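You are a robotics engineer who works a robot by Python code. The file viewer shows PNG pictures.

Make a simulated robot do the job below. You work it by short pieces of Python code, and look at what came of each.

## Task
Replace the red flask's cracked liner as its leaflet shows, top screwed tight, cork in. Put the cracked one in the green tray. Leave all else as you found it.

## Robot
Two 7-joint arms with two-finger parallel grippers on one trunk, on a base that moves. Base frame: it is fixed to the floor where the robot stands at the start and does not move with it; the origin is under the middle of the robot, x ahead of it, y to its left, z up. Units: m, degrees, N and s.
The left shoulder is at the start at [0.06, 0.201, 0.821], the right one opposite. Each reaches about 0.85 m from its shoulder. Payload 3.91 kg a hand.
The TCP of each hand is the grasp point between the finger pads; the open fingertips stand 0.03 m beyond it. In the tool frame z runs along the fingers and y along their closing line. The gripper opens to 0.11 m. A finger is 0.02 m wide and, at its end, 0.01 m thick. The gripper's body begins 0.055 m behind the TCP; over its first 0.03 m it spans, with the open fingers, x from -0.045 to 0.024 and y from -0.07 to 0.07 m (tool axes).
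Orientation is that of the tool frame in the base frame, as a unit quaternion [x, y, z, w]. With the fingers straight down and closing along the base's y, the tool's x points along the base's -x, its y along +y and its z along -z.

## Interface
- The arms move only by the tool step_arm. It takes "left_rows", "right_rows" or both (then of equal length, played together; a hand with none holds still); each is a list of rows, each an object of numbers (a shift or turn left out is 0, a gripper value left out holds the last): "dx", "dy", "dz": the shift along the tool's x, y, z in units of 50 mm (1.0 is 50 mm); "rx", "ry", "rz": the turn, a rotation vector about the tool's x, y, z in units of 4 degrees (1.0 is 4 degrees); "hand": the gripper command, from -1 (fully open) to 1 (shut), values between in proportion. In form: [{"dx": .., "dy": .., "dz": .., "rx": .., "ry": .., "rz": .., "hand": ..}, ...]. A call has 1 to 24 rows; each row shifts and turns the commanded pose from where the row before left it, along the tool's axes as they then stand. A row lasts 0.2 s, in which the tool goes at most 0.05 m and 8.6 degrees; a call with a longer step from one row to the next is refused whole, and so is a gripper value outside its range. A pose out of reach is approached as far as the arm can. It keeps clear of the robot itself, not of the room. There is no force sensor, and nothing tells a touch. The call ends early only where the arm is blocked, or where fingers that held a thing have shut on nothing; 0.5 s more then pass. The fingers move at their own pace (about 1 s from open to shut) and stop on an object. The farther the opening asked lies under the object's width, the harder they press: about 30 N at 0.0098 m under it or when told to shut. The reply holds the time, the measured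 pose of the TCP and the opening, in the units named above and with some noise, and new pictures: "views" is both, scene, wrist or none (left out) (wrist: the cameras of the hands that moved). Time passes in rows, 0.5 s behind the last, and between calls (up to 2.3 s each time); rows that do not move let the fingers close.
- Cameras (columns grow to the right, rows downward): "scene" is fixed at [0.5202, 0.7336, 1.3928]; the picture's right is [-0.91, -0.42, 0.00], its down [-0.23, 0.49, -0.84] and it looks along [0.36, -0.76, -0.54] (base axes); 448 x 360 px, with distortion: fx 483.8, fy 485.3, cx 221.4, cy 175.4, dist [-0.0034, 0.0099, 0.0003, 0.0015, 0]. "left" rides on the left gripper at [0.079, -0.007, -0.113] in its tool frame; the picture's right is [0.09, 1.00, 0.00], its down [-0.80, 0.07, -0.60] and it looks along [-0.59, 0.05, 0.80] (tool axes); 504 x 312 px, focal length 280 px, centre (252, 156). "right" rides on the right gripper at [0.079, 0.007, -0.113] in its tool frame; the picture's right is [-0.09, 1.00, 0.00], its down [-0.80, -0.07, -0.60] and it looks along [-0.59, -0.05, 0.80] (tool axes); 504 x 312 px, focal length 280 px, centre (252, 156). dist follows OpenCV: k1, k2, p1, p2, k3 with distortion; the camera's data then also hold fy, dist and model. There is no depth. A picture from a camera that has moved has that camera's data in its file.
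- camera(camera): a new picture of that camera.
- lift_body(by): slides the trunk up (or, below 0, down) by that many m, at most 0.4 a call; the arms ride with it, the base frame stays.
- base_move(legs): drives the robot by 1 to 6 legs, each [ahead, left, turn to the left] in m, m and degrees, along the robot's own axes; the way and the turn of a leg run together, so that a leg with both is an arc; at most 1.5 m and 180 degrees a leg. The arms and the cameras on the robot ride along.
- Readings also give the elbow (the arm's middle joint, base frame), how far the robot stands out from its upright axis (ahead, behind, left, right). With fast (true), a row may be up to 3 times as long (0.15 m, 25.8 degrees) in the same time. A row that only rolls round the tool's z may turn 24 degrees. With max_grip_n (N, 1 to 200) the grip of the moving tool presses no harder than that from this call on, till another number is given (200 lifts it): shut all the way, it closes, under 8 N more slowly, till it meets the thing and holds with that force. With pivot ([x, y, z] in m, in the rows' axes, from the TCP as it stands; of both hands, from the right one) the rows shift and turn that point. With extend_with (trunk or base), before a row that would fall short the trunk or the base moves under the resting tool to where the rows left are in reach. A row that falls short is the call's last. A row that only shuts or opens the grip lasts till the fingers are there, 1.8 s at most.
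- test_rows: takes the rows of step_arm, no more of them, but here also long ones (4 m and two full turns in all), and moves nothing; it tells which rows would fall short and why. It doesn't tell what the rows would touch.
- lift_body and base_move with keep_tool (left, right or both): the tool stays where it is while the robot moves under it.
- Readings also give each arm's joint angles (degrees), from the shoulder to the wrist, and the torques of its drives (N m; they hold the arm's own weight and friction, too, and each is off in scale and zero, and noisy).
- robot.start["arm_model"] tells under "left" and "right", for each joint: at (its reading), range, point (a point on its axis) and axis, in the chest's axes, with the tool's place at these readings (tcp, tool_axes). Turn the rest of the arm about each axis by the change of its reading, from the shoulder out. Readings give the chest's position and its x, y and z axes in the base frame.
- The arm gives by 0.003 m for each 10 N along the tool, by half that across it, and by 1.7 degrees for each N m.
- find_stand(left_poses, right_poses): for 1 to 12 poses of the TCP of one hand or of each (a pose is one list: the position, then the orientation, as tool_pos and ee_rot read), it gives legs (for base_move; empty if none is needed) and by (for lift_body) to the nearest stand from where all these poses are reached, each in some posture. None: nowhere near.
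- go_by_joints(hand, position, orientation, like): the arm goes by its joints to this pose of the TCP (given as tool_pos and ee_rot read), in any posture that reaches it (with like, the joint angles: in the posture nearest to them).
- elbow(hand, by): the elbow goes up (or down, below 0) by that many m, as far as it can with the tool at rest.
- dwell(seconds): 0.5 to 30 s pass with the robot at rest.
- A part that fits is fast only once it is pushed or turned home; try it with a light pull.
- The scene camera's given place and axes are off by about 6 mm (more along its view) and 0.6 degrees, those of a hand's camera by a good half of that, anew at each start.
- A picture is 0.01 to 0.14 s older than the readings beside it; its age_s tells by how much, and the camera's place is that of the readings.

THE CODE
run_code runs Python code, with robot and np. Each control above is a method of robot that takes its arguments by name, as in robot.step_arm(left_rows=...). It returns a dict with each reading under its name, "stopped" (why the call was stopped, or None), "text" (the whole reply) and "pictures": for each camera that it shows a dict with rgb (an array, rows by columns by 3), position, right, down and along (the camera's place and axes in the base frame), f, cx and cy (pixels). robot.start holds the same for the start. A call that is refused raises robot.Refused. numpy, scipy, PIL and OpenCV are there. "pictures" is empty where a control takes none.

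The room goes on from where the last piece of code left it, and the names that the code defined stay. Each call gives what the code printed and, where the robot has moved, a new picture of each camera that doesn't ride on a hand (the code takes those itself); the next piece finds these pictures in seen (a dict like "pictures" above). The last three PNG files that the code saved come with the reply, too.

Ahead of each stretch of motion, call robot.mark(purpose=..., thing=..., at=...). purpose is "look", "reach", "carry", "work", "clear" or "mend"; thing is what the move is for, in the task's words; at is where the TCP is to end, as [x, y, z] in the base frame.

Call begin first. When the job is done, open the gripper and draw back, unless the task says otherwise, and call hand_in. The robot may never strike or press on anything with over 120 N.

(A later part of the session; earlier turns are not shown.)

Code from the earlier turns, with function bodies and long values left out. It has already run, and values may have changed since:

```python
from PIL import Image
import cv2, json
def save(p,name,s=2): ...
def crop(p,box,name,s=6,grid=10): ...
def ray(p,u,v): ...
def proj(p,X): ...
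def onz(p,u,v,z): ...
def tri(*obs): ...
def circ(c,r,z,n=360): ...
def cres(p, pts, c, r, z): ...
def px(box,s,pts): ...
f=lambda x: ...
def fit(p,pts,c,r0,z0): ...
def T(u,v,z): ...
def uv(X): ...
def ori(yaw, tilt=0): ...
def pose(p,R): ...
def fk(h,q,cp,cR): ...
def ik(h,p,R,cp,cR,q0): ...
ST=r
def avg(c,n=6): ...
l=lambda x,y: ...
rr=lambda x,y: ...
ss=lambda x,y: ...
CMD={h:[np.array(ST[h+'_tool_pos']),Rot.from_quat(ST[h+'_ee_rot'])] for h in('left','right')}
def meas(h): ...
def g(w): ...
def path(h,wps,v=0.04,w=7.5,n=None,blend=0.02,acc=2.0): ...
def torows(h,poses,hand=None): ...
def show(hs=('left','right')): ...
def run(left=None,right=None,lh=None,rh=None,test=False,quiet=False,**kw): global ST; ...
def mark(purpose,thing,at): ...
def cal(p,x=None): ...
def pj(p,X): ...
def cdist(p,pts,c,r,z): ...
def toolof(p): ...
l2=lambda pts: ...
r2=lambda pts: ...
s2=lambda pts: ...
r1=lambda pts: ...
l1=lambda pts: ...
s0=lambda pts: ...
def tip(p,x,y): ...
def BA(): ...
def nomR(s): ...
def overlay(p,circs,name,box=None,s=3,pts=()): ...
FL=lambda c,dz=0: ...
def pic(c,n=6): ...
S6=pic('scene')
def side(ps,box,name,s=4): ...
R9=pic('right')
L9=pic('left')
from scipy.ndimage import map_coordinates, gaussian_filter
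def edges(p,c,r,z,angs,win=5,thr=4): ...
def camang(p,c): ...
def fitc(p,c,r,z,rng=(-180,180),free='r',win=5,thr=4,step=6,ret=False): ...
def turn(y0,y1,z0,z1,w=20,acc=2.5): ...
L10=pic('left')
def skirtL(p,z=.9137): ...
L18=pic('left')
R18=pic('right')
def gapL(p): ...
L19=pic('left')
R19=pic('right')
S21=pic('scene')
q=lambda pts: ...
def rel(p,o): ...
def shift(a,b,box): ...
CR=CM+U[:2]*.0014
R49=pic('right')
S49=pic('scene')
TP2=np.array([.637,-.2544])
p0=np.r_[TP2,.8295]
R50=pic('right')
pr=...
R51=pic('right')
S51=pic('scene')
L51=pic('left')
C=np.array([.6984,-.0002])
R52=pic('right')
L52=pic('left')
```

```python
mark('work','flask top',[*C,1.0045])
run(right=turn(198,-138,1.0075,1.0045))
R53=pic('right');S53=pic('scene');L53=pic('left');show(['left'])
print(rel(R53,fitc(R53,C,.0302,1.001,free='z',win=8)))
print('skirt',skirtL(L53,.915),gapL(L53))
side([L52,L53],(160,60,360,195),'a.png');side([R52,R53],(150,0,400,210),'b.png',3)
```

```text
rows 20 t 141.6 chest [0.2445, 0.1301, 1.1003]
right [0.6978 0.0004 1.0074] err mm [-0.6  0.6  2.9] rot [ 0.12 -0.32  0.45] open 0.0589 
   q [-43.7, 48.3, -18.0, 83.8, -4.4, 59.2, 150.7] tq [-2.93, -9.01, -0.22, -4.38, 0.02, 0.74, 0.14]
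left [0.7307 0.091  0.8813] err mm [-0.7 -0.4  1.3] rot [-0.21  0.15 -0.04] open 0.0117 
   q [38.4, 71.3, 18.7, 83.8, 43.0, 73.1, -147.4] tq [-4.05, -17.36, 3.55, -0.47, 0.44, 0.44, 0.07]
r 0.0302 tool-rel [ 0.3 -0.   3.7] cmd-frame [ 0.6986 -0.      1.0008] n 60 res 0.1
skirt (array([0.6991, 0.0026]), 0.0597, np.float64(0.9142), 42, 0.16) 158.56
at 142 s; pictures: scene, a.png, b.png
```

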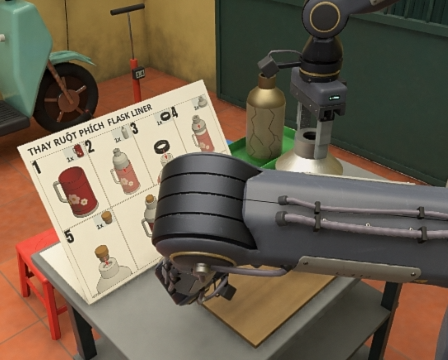

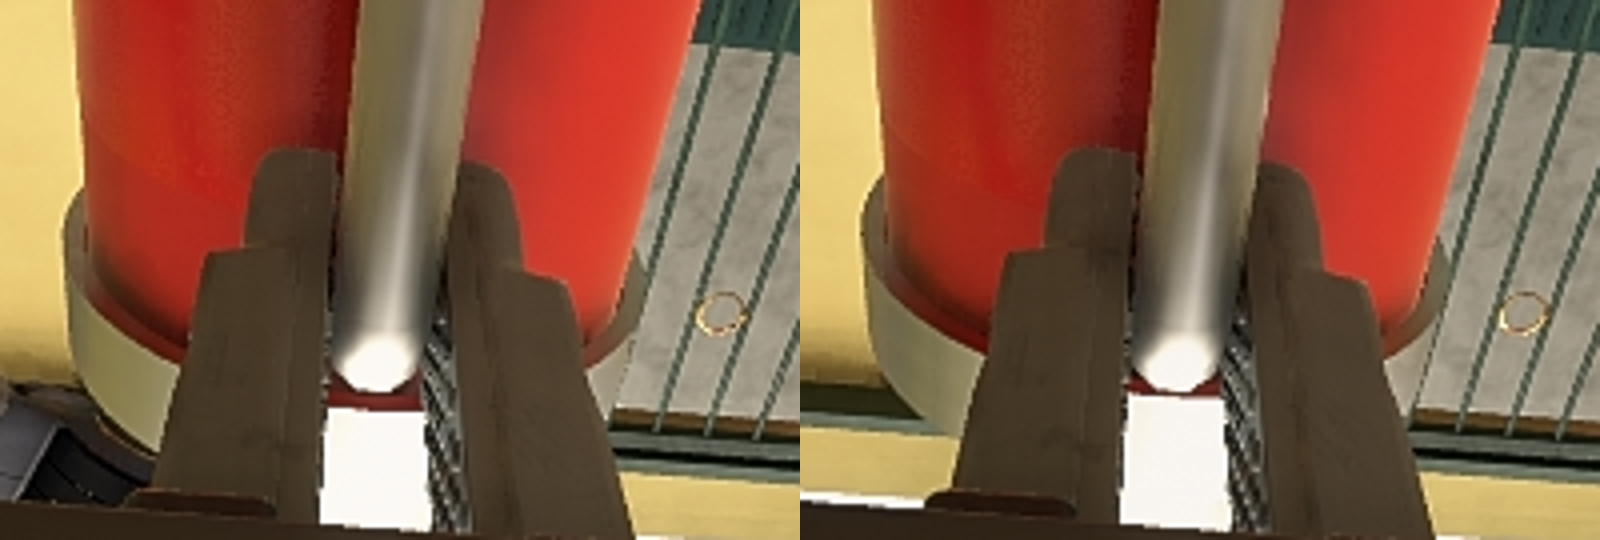

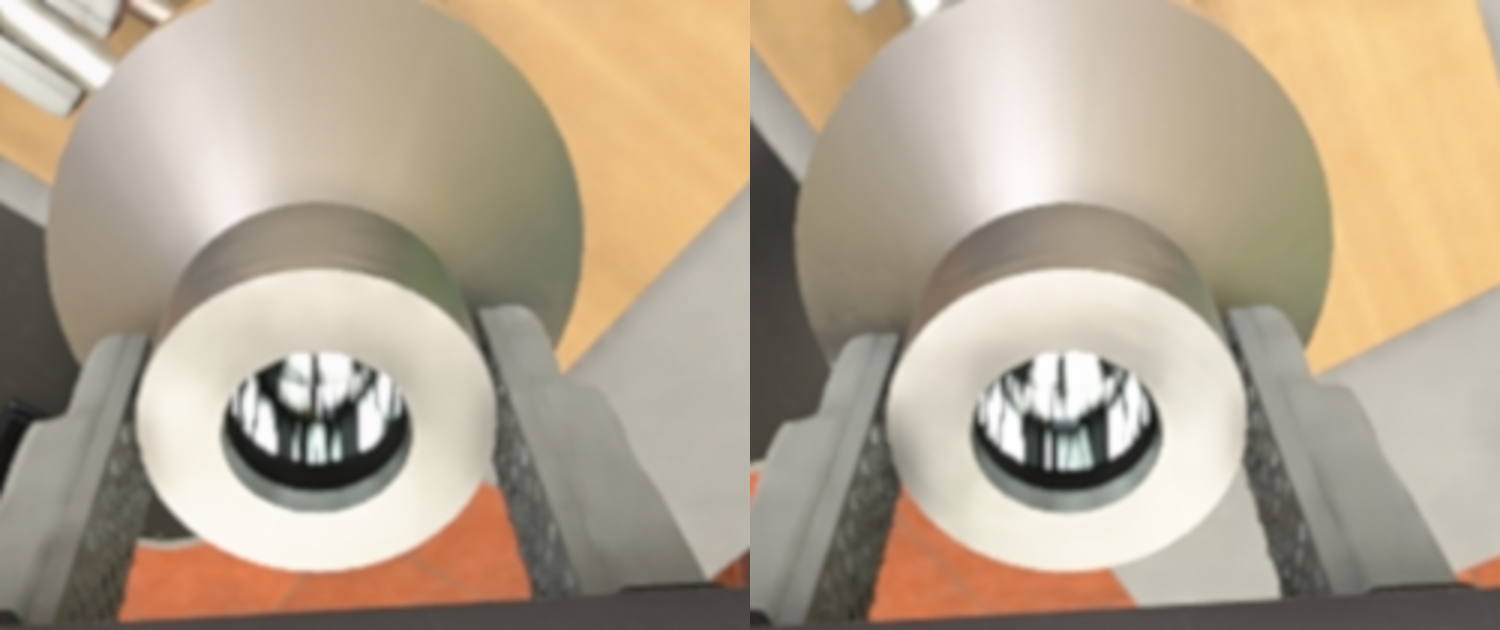

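```python
mark('work','flask top',[*C,1.002])
p0=np.array([*C,1.0055])
pr=[(p0,ori(-138)),(p0,ori(-138),g(.075))]+turn(-138,198,1.0055,1.0055,w=23)
pr+=[(*pr[-1],1.0)]
run(right=pr,quiet=True)
R54=pic('right');L54=pic('left');print(rel(R54,fitc(R54,C,.0302,1.001,free='z',win=8)),skirtL(L54,.914))
run(right=turn(198,-138,1.0055,1.002))
R55=pic('right');S55=pic('scene');L55=pic('left');show(['left'])
print(rel(R55,fitc(R55,C,.0302,.998,free='z',win=8)))
print('skirt',skirtL(L55,.912),gapL(L55))
side([L10,L55],(160,60,360,195),'a.png');side([R54,R55],(150,0,400,210),'b.png',3)
```

```text
r 0.0302 tool-rel [1.4 0.  2.2] cmd-frame [0.6997 0.0002 1.0033] n 61 res 0.11 (array([0.6987, 0.0022]), 0.0597, np.float64(0.9145), 41, 0.14)
rows 20 t 151.8 chest [0.2458, 0.1287, 1.102]
right [0.6978 0.0001 1.003 ] err mm [-0.6  0.3  1. ] rot [ 0.04 -0.11  0.05] open 0.0586 
   q [-43.5, 48.8, -18.0, 84.1, -4.5, 58.7, 151.1] tq [-4.12, -11.56, 0.62, -8.43, 0.23, -0.04, 0.1]
left [0.731  0.0912 0.8811] err mm [-0.4 -0.2  1.1] rot [-0.25  0.22  0.01] open 0.0117 
   q [38.5, 71.5, 18.7, 83.6, 43.0, 73.3, -147.5] tq [-4.16, -16.85, 3.69, -0.71, 0.27, 0.61, 0.04]
r 0.0302 tool-rel [ 1.5 -0.   2.1] cmd-frame [0.6995 0.0008 0.9999] n 61 res 0.14
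skirt (array([0.6989, 0.0027]), 0.0597, np.float64(0.9115), 40, 0.16) 155.01
at 152 s; pictures: scene, a.png, b.png
```

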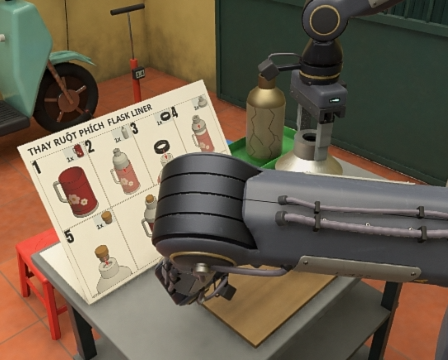

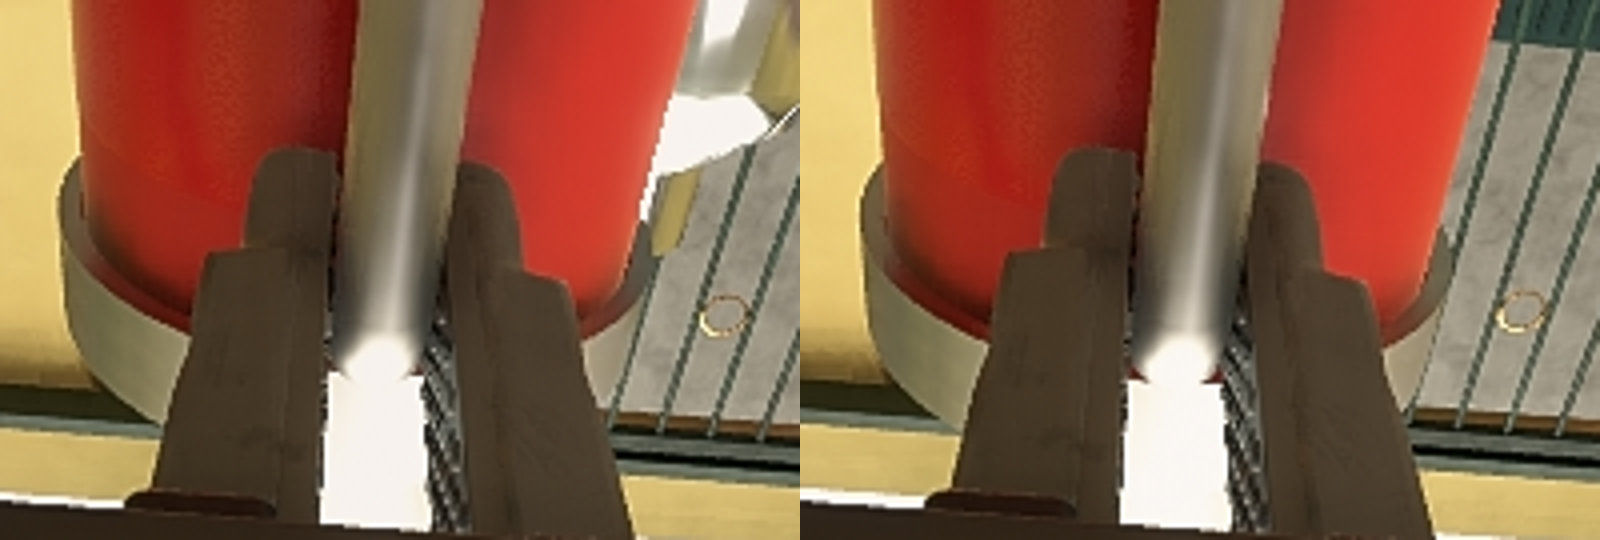

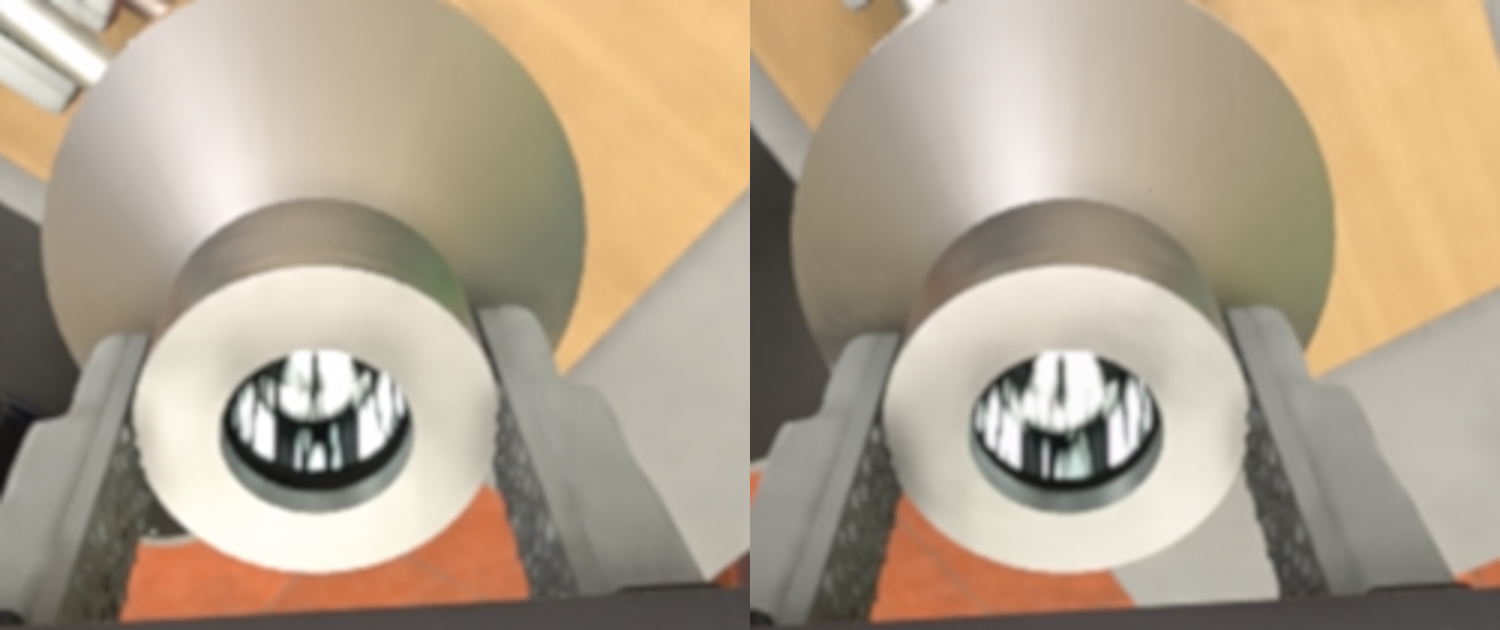

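```python
mark('work','flask top',[*C,1.0015])
p0=np.array([*C,1.003])
pr=[(p0,ori(-138)),(p0,ori(-138),g(.075))]+turn(-138,150,1.003,1.003,w=23)
pr+=[(*pr[-1],1.0)]
run(right=pr,quiet=True)
R56=pic('right');L56=pic('left');print(rel(R56,fitc(R56,C,.0302,.999,free='z',win=8)),skirtL(L56,.912))
run(right=turn(150,20,1.003,1.0017,w=16),quiet=True)
yaw=20
def state():
    e=np.degrees((meas('right')[1]*CMD['right'][1].inv()).as_rotvec())[2]; el=np.degrees((meas('left')[1]*CMD['left'][1].inv()).as_rotvec()).round(2)
    L=pic('left',3); print(yaw,'tq7',ST['right_joint torques'][6],'lag',round(e,2),'left rot',el,'open',ST['right_opening'],ST['left_opening'],skirtL(L,.911)); return ST['right_joint torques'][6],e
t,e=state()
while abs(t)<.4 and yaw>-70:
    run(right=[(np.r_[C,1.0015],ori(yaw-k)) for k in(4,9,14,18)],quiet=True); yaw-=18; t,e=state()
R57=pic('right');L57=pic('left');show()
side([L10,L57],(160,60,360,195),'a.png');side([R56,R57],(150,0,400,210),'b.png',3)
```

```text
r 0.0302 tool-rel [1.  0.  2.2] cmd-frame [ 0.6992 -0.0007  1.0008] n 61 res 0.1 (array([0.6989, 0.0025]), 0.0597, np.float64(0.9116), 41, 0.15)
20 tq7 0.09 lag 0.51 left rot [-0.23  0.04 -0.28] open 0.0588 0.0117 (array([0.6998, 0.0038]), 0.0597, np.float64(0.9096), 41, 0.24)
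2 tq7 0.06 lag 0.18 left rot [-0.09  0.13 -0.06] open 0.0588 0.0117 (array([0.6994, 0.0032]), 0.0597, np.float64(0.9099), 42, 0.26)
-16 tq7 0.15 lag 0.26 left rot [-0.16  0.09 -0.22] open 0.0588 0.0117 (array([0.6997, 0.0036]), 0.0597, np.float64(0.9093), 40, 0.27)
-34 tq7 0.06 lag 0.28 left rot [-0.29 -0.01 -0.22] open 0.0588 0.0117 (array([0.7003, 0.0045]), 0.0597, np.float64(0.9086), 41, 0.28)
-52 tq7 0.16 lag 0.56 left rot [-0.27  0.11 -0.1 ] open 0.0588 0.0117 (array([0.6997, 0.0037]), 0.0597, np.float64(0.9091), 40, 0.27)
-70 tq7 0.63 lag 1.03 left rot [-0.34  0.06 -0.62] open 0.0591 0.0117 (array([0.7016, 0.0074]), 0.0597, np.float64(0.9067), 35, 0.18)
left [0.7309 0.0914 0.8811] err mm [-0.5 -0.   1.1] rot [-0.34  0.06 -0.62] open 0.0117 
   q [38.2, 71.6, 18.6, 83.1, 42.5, 73.9, -147.3] tq [-4.34, -17.88, 3.4, 0.19, 0.53, 0.35, 0.17]
right [0.6982 0.0007 1.0015] err mm [-0.2  0.9  0. ] rot [-0.09  0.07  1.03] open 0.0591 
   q [-33.0, 47.7, -1.2, 84.1, -18.5, 60.5, 92.1] tq [-3.82, -12.08, 1.06, -8.54, 0.29, -0.17, 0.63]
at 166 s; pictures: scene, a.png, b.png
```

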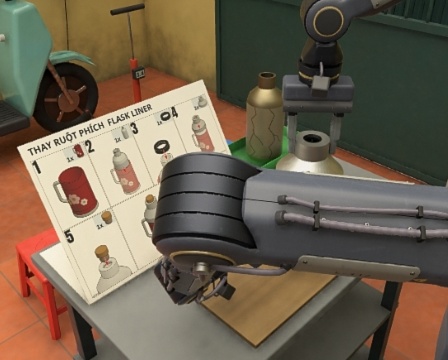

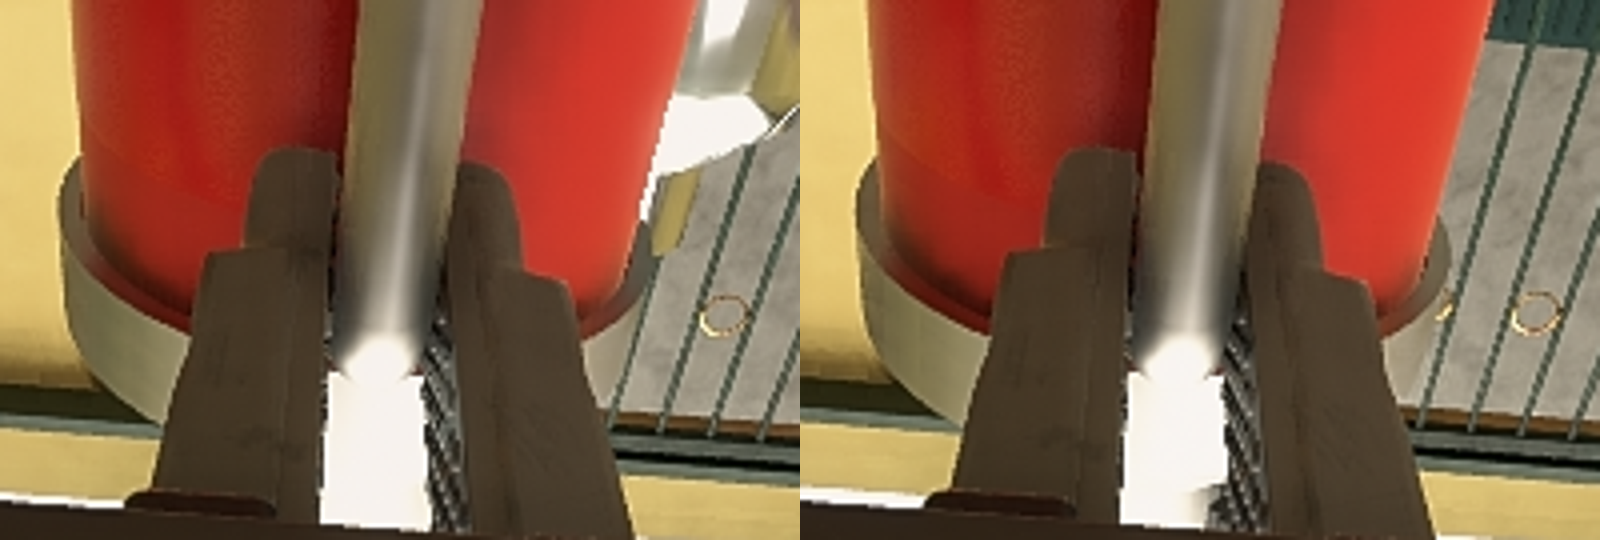

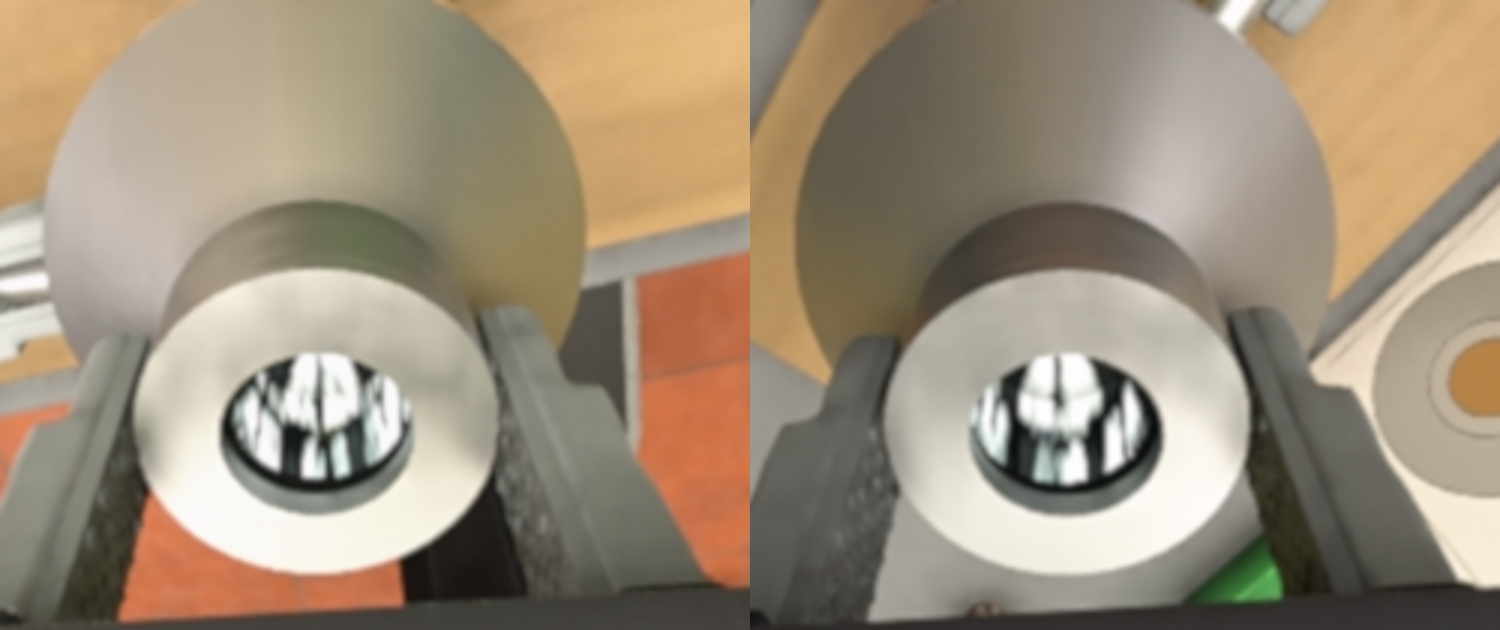

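```python
run(right=[(np.r_[C,1.0012],ori(yaw-k)) for k in(2,5,8,10)],quiet=True); yaw-=10; t,e=state()
R58=pic('right');L58=pic('left');S58=pic('scene');show()
side([L57,L58],(160,60,360,195),'a.png');side([R57,R58],(150,0,400,210),'b.png',3);side([S6,S58],(265,115,355,185),'c.png',8)
```

```text
-80 tq7 0.41 lag 0.71 left rot [-0.13 -0.09 -0.51] open 0.0573 0.0117 (array([0.7008, 0.0063]), 0.0597, np.float64(0.9075), 37, 0.17)
left [0.7305 0.0915 0.8812] err mm [-0.9  0.1  1.2] rot [-0.13 -0.09 -0.51] open 0.0117 
   q [38.3, 71.4, 18.7, 83.5, 42.6, 73.5, -147.5] tq [-4.43, -17.86, 3.28, -0.21, 0.58, 0.39, 0.25]
right [0.696  0.0003 1.0006] err mm [-2.4  0.5 -0.6] rot [0.   0.   0.71] open 0.0573 
   q [-34.5, 47.5, -3.8, 84.3, -16.5, 59.9, 100.8] tq [-3.19, -12.51, 1.42, -7.92, 0.3, -0.05, 0.41]
at 167 s; pictures: scene, a.png, b.png, c.png
```

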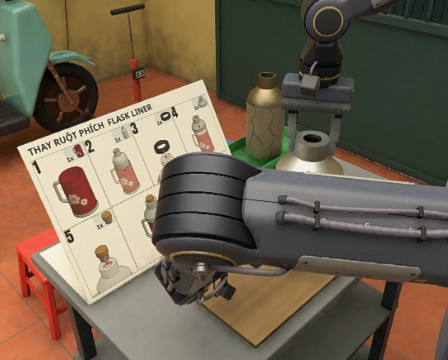

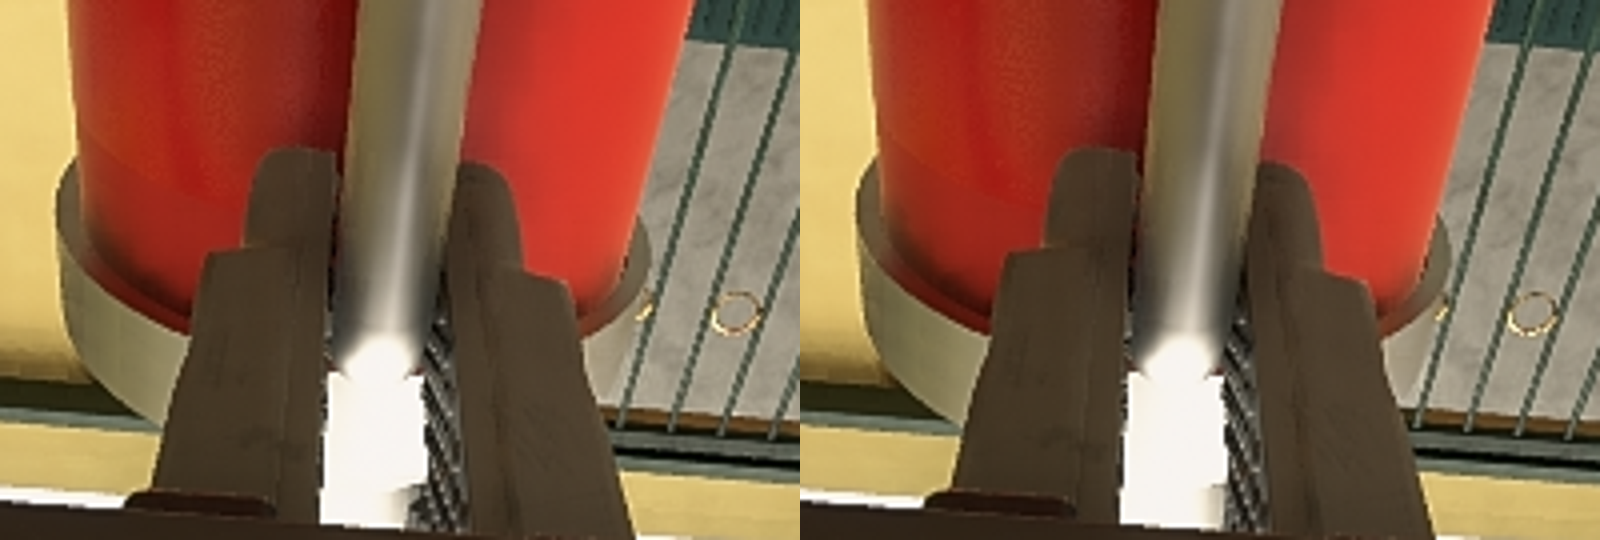

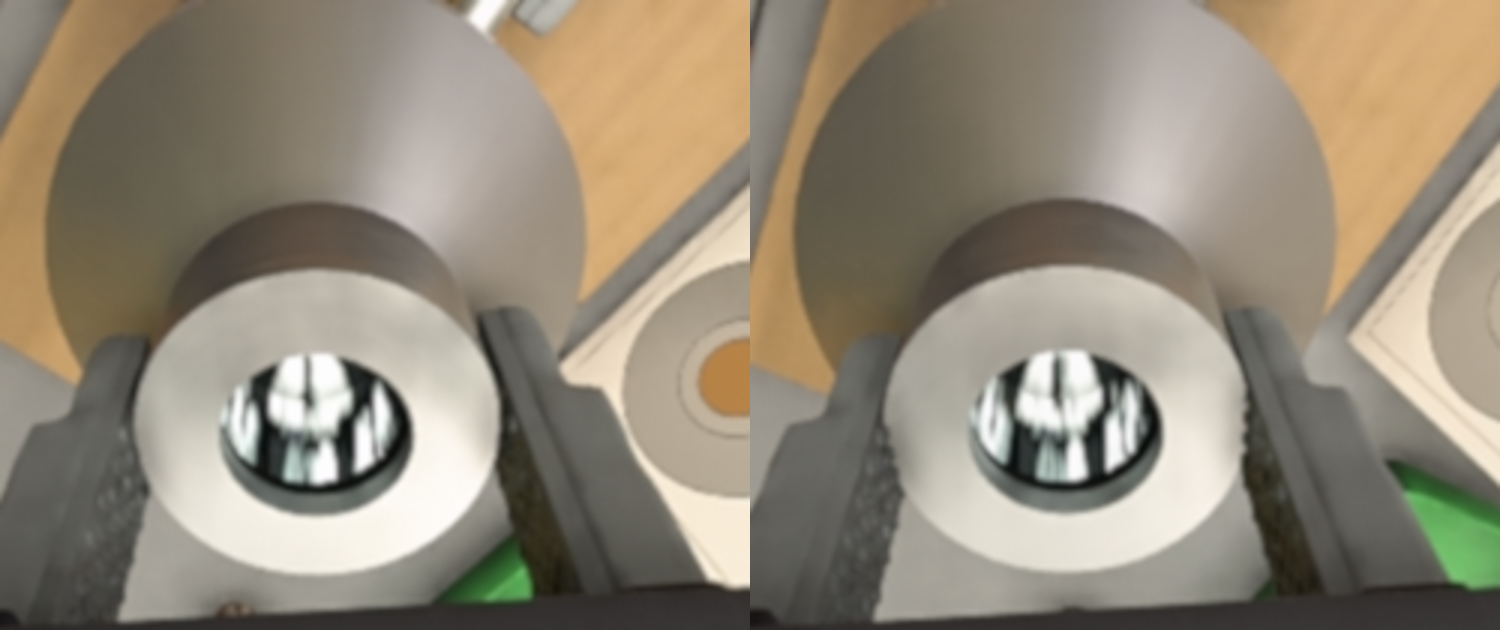

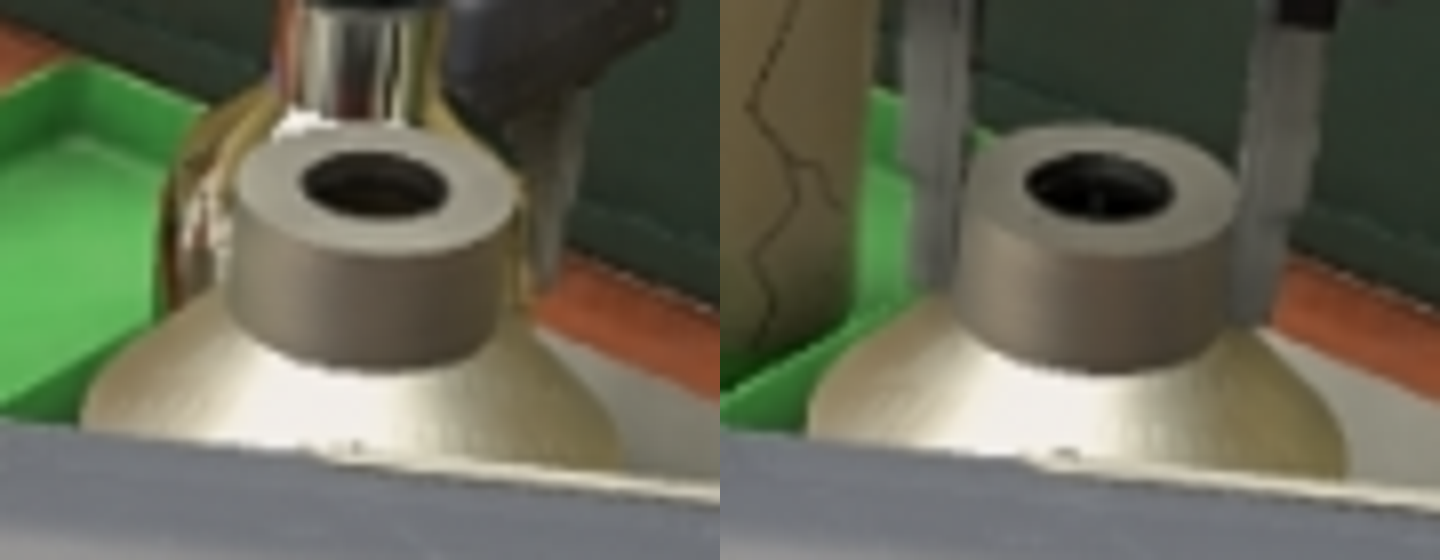

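```python
def unwrap(p):
    c,r,z,_,_=fitc(p,C,.0302,p['tool'][0][2]-.003,free='z',win=8); a0=camang(p,c)
    a=np.radians(a0+np.arange(-115,115,.25)); t=np.linspace(.12,.92,110)
    A,Tt=np.meshgrid(a,t); rr_=.03+.03*Tt; zz=z-.0296-.032*Tt
    q_=pj(cal(p),np.c_[(c[0]+rr_*np.cos(A)).ravel(),(c[1]+rr_*np.sin(A)).ravel(),zz.ravel()])
    im=map_coordinates(np.log(p['rgb'].astype(float).mean(2)+5),[q_[:,1],q_[:,0]],order=1,mode='nearest').reshape(A.shape)
    return np.clip(gaussian_filter(im,1.5)-gaussian_filter(im,6),-.015,.015)
R58b=pic('right',20)
us=[unwrap(p) for p in(R56,R57,R58b)]
Image.fromarray(np.uint8((np.vstack(us)/.015+1)*127)).resize((1380,660)).save('a.png')
for i,j in((1,2),(0,1),(0,2)):
    sc=[(k*.25,np.corrcoef(us[i][:,140:-140].ravel(),np.roll(us[j],-k,1)[:,140:-140].ravel())[0,1]) for k in range(-136,137,4)]
    print(i,j,[(a,round(b,2)) for a,b in sorted(sc,key=lambda x:-x[1])[:6]])
```

```text
1 2 [(3.0, np.float64(0.63)), (4.0, np.float64(0.61)), (2.0, np.float64(0.58)), (5.0, np.float64(0.54)), (-1.0, np.float64(0.52)), (1.0, np.float64(0.52))]
0 1 [(-4.0, np.float64(0.37)), (-5.0, np.float64(0.37)), (-6.0, np.float64(0.34)), (-3.0, np.float64(0.34)), (-7.0, np.float64(0.3)), (-8.0, np.float64(0.28))]
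0 2 [(-5.0, np.float64(0.42)), (-6.0, np.float64(0.4)), (-4.0, np.float64(0.39)), (-7.0, np.float64(0.37)), (-3.0, np.float64(0.34)), (-8.0, np.float64(0.33))]
at 167 s; pictures: a.png
```

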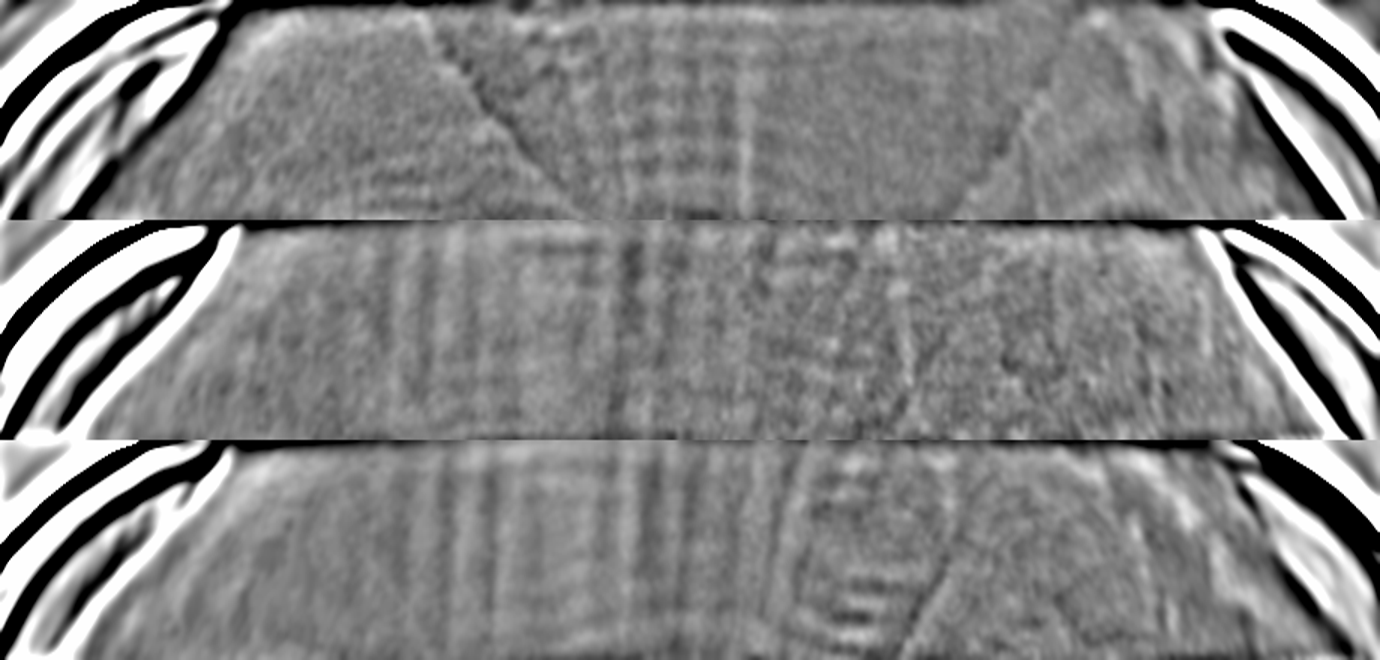

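```python
run(right=[(np.r_[C,1.0012],ori(yaw-k)) for k in(2,4.5,7,8)],quiet=True); yaw-=8; t,e=state()
R59=pic('right',12);L59=pic('left');show()
side([L58,L59],(160,60,360,195),'a.png');side([R58,R59],(150,0,400,210),'b.png',3)
```

```text
-88 tq7 0.86 lag 1.24 left rot [-0.18 -0.03 -0.69] open 0.0573 0.0117 (array([0.7009, 0.007 ]), 0.0597, np.float64(0.9071), 33, 0.28)
left [0.7311 0.0916 0.8812] err mm [-0.3  0.2  1.2] rot [-0.18 -0.03 -0.69] open 0.0117 
   q [38.2, 71.5, 18.6, 83.1, 42.4, 73.9, -147.2] tq [-4.35, -16.48, 3.4, 0.22, 0.45, 0.79, 0.18]
right [0.6959 0.0004 1.0005] err mm [-2.5  0.6 -0.7] rot [0.16 0.   1.24] open 0.0573 
   q [-35.6, 47.6, -5.6, 84.3, -14.9, 59.6, 107.1] tq [-3.56, -12.28, 0.92, -9.7, 0.31, -0.63, 0.86]
at 168 s; pictures: scene, a.png, b.png
```

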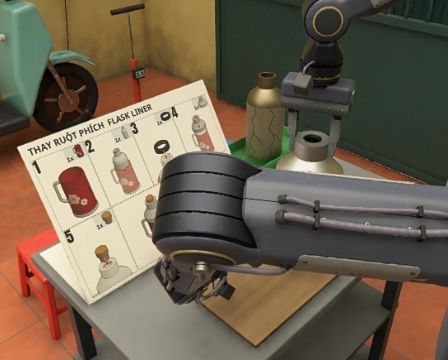

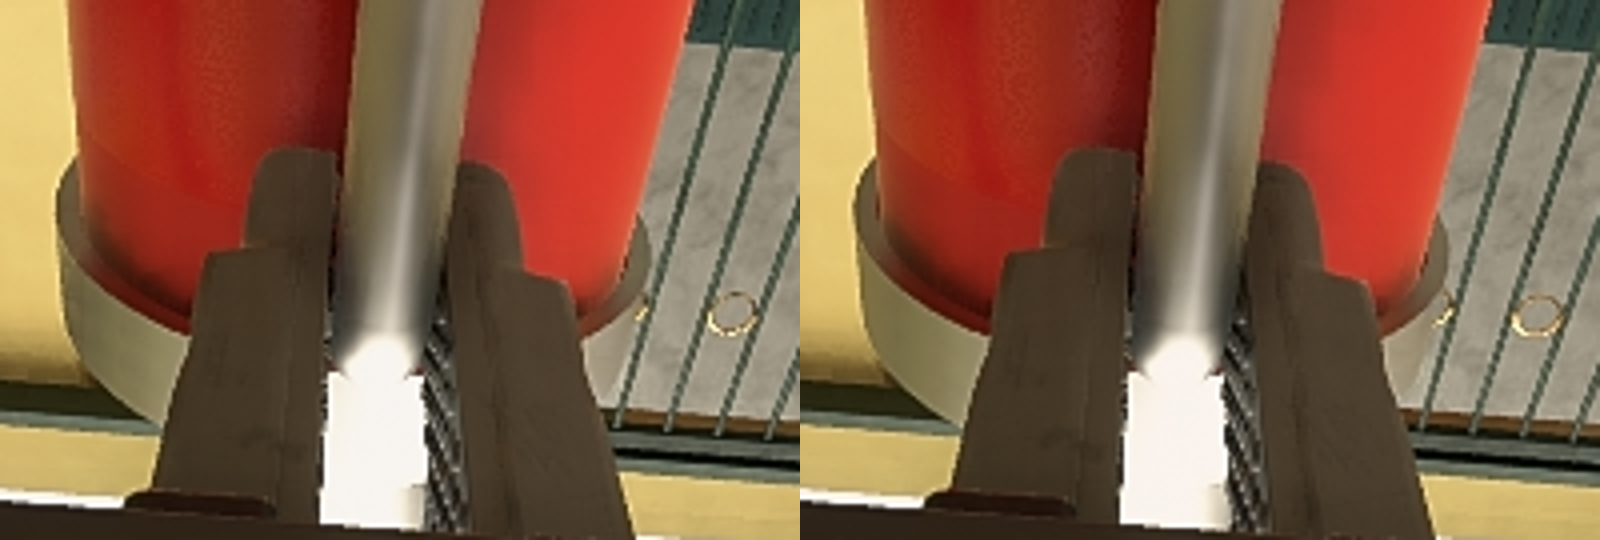

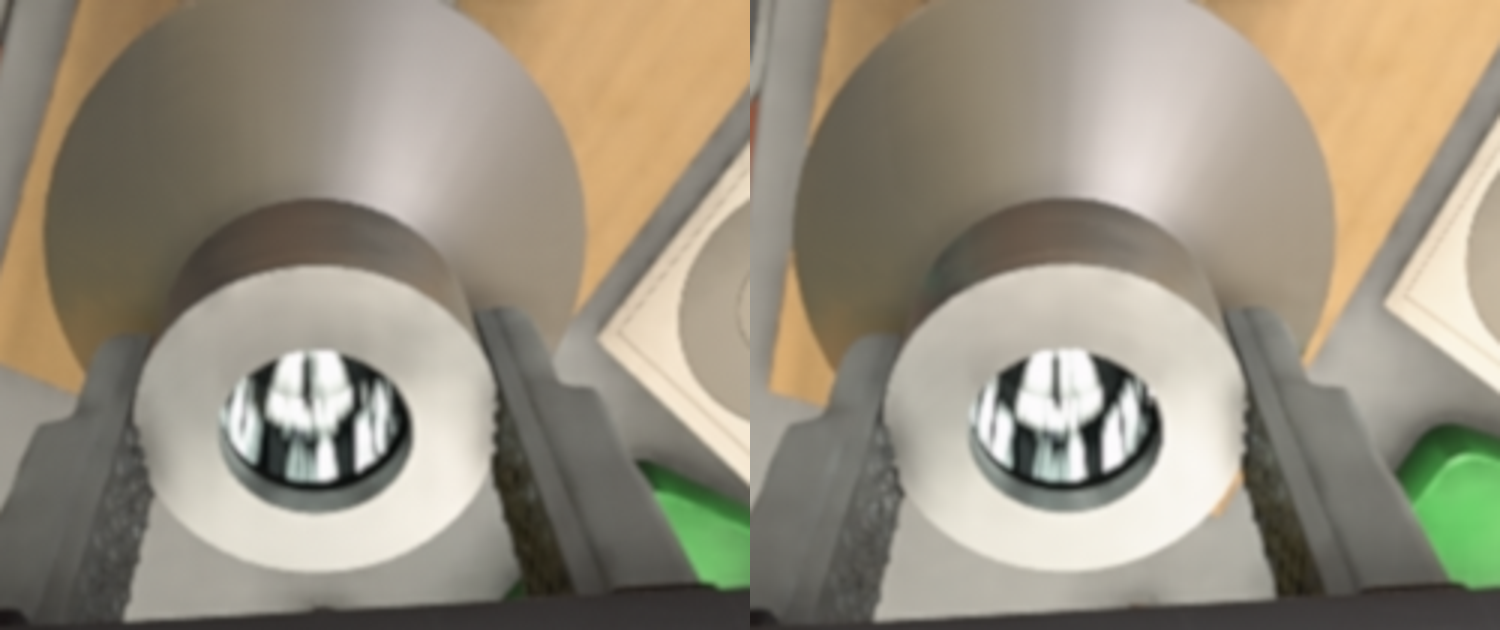

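```python
run(right=[(np.r_[C,1.0012],ori(yaw-k)) for k in(2,4,5)],quiet=True); yaw-=5; t,e=state()
R60=pic('right',12);L60=pic('left');show()
us=[unwrap(p) for p in(R57,R58b,R59,R60)]
Image.fromarray(np.uint8((np.vstack(us)/.015+1)*127)).resize((1380,880)).save('a.png')
```

```text
-93 tq7 0.84 lag 1.7 left rot [-0.18 -0.03 -0.69] open 0.057 0.0117 (array([0.7014, 0.0078]), 0.0597, np.float64(0.9067), 35, 0.27)
left [0.7313 0.0918 0.8811] err mm [-0.1  0.4  1.1] rot [-0.18 -0.03 -0.69] open 0.0117 
   q [38.2, 71.6, 18.6, 83.0, 42.4, 74.0, -147.2] tq [-4.62, -15.94, 3.71, 0.82, 0.32, 0.81, 0.16]
right [0.6962 0.0008 1.0006] err mm [-2.2  1.  -0.6] rot [0.08 0.08 1.7 ] open 0.057 
   q [-36.4, 47.8, -6.8, 84.1, -13.9, 59.7, 111.1] tq [-3.6, -12.08, 0.69, -9.31, 0.36, -0.51, 0.84]
at 169 s; pictures: scene, a.png
```

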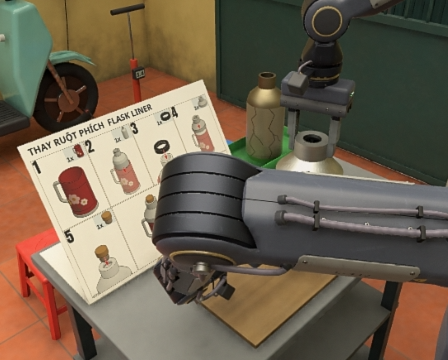

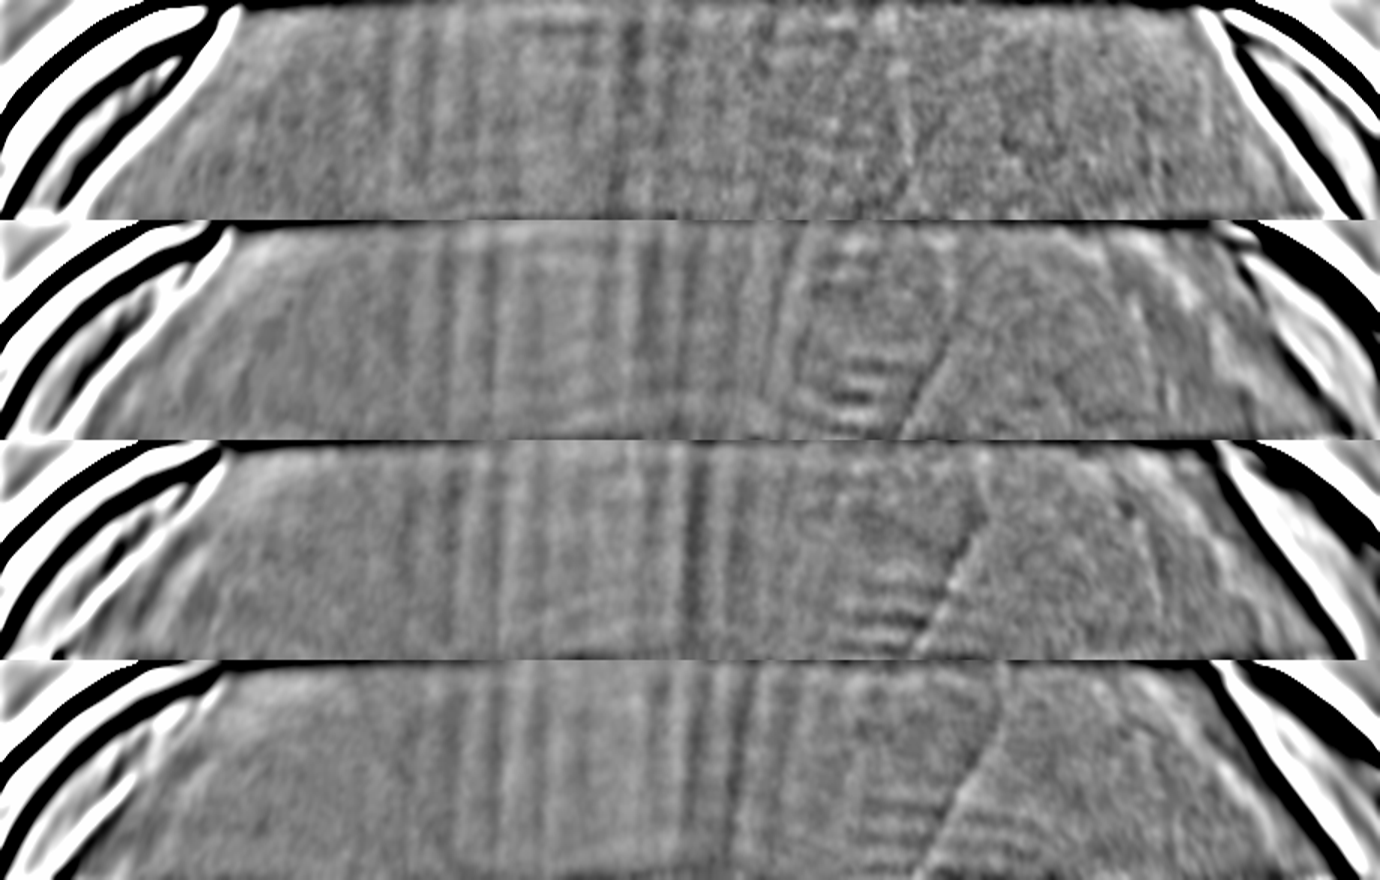

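```python
def hp(p,box,s=10,k=.03):
    a=np.log(p['rgb'].astype(float).mean(2)+5); a=gaussian_filter(a,.6)-gaussian_filter(a,2.0); a=a[box[1]:box[3],box[0]:box[2]]
    return cv2.resize(np.uint8(np.clip(a/k+1,0,2)*127),None,fx=s,fy=s,interpolation=cv2.INTER_CUBIC)
Image.fromarray(np.hstack([hp(p,(170,110,210,170)) for p in(L57,L58,L59,L60)])).save('a.png')
def unw2(p):
    c,r,z,_,_=fitc(p,C,.0302,p['tool'][0][2]-.003,free='z',win=8)
    xs_=np.linspace(-.062,.062,400);X,Y=np.meshgrid(xs_,xs_);rr_=np.hypot(X,Y);zz=np.where(rr_<.03,z,z-.0296-.032*(rr_-.03)/.03)
    q_=pj(cal(p),np.c_[(c[0]+X).ravel(),(c[1]+Y).ravel(),zz.ravel()])
    im=map_coordinates(np.log(p['rgb'].astype(float).mean(2)+5),[q_[:,1],q_[:,0]],order=1,mode='nearest').reshape(X.shape)
    return np.uint8(np.clip((gaussian_filter(im,1.5)-gaussian_filter(im,5))/.008+1,0,2)*127)
Image.fromarray(np.hstack([unw2(p) for p in(R58b,R59,R60)])).resize((1560,520)).save('b.png')
# facet phase on the cone
for u_,y_ in zip(us,(-70,-80,-88,-93)):
    s_=u_[15:100,260:520].mean(0); s_=(s_-s_.mean())*np.hanning(len(s_)); a_=np.radians(np.arange(260,520)*.25)
    F={n:(s_*np.exp(-1j*n*a_)).sum() for n in range(20,100,2)}; b=sorted(F,key=lambda n:-abs(F[n]))[:3]
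    print(y_,b,[ (n,round(abs(F[n]),3),round(-np.degrees(np.angle(F[n]))/n%(360/n),1)) for n in(48,56,64)])
```

```text
-70 [54, 52, 42] [(48, np.float64(0.033), np.float64(3.3)), (56, np.float64(0.051), np.float64(4.6)), (64, np.float64(0.006), np.float64(4.2))]
-80 [54, 40, 38] [(48, np.float64(0.026), np.float64(7.1)), (56, np.float64(0.07), np.float64(1.4)), (64, np.float64(0.007), np.float64(3.4))]
-88 [54, 42, 52] [(48, np.float64(0.008), np.float64(2.9)), (56, np.float64(0.077), np.float64(2.5)), (64, np.float64(0.01), np.float64(5.0))]
-93 [54, 52, 56] [(48, np.float64(0.029), np.float64(2.9)), (56, np.float64(0.07), np.float64(2.7)), (64, np.float64(0.012), np.float64(0.1))]
at 169 s; pictures: a.png, b.png
```

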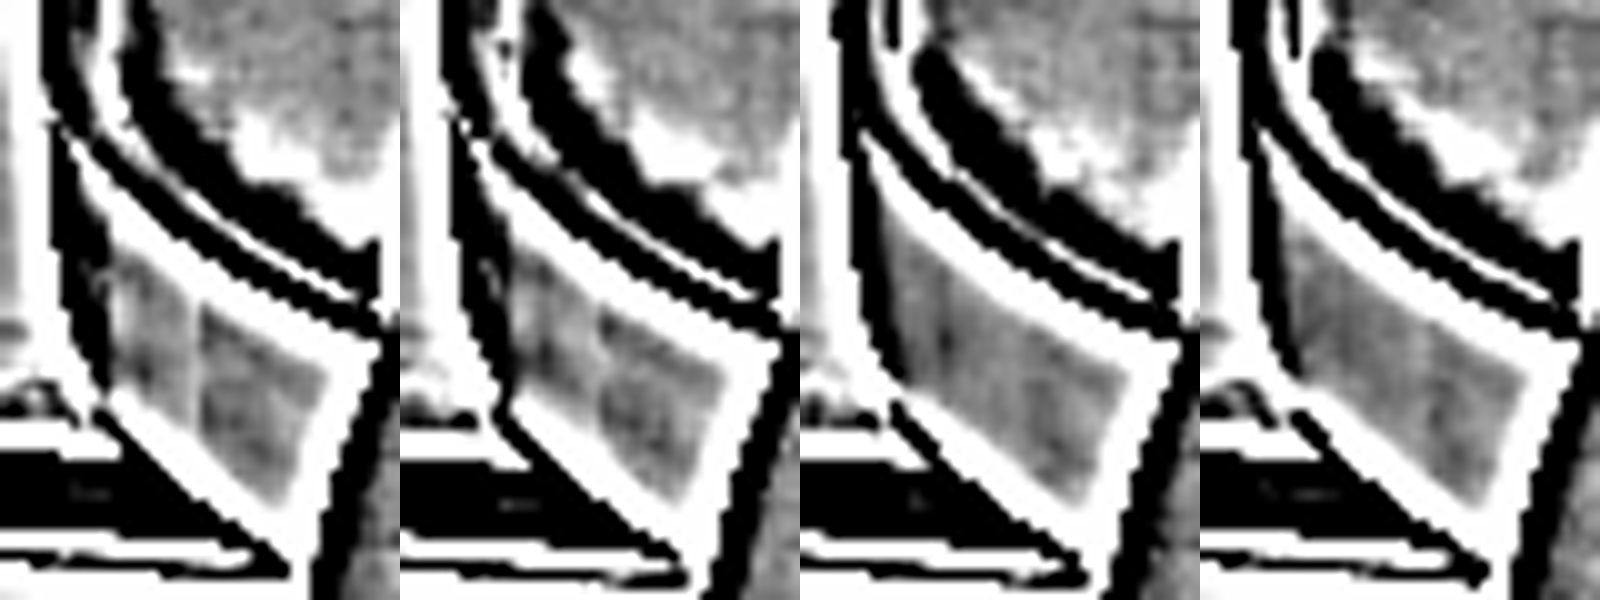

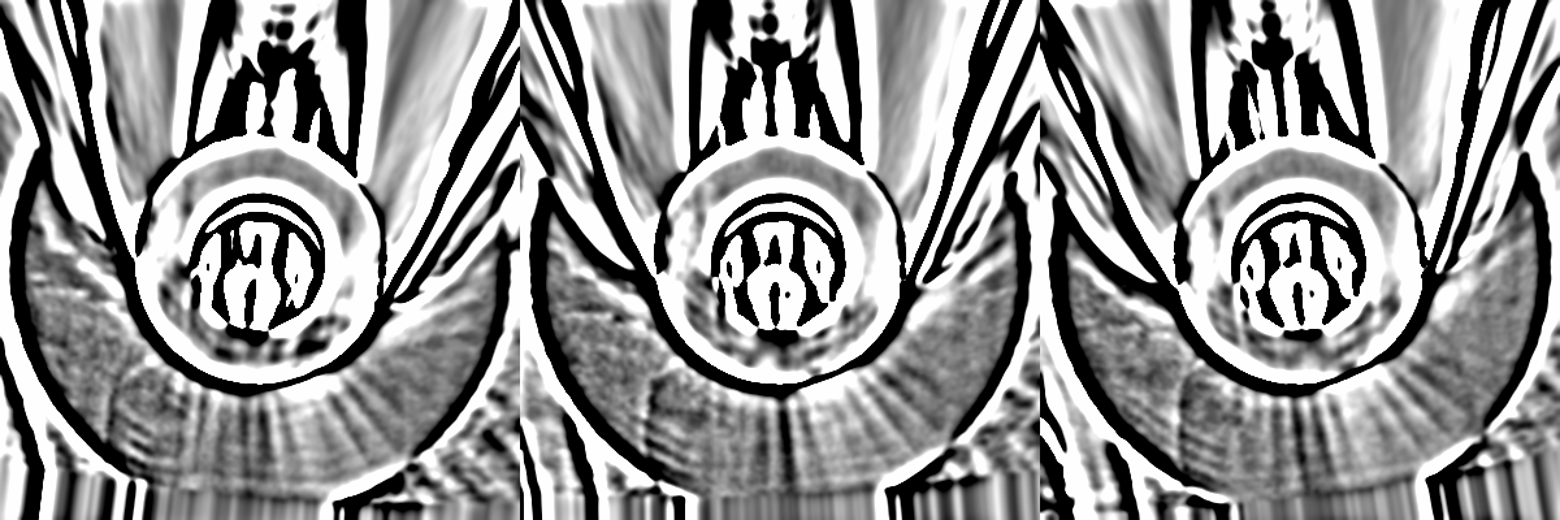

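```python
def phase(p):
    s_=unwrap(p)[15:100,260:520].mean(0); s_=(s_-s_.mean())*np.hanning(len(s_)); a_=np.radians(np.arange(-130,130)*.25)
    F=(s_*np.exp(-1j*54*a_)).sum(); return round(abs(F),3),round(-np.degrees(np.angle(F))/54%(360/54),1)
run(right=[(np.r_[C,1.0012],ori(yaw-k)) for k in(2,5,8,10)],quiet=True); yaw-=10; t,e=state()
R61=pic('right',12);L61=pic('left',10);show()
print([phase(p) for p in(R57,R58b,R59,R60,R61)])
Image.fromarray(np.hstack([hp(p,(170,110,210,170)) for p in(L58,L59,L60,L61)])).save('a.png')
side([L60,L61],(160,0,360,195),'b.png')
```

```text
-103 tq7 0.94 lag 1.64 left rot [-0.47 -0.03 -0.62] open 0.0587 0.0118 (array([0.7015, 0.0087]), 0.0597, np.float64(0.9065), 38, 0.23)
left [0.7309 0.0909 0.8812] err mm [-0.5 -0.5  1.2] rot [-0.47 -0.03 -0.62] open 0.0118 
   q [38.3, 71.7, 18.6, 82.8, 42.4, 74.3, -147.2] tq [-4.75, -15.73, 4.01, 1.62, 0.24, 0.97, 0.2]
right [ 0.6957 -0.      1.0008] err mm [-2.7  0.2 -0.4] rot [0.18 0.14 1.64] open 0.0587 
   q [-37.9, 47.8, -9.3, 84.2, -11.8, 59.5, 119.5] tq [-3.87, -11.78, 0.71, -10.02, 0.62, -0.86, 0.94]
[(np.float64(0.059), np.float64(3.7)), (np.float64(0.077), np.float64(0.3)), (np.float64(0.087), np.float64(1.4)), (np.float64(0.081), np.float64(1.7)), (np.float64(0.072), np.float64(2.9))]
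at 170 s; pictures: scene, a.png, b.png
```

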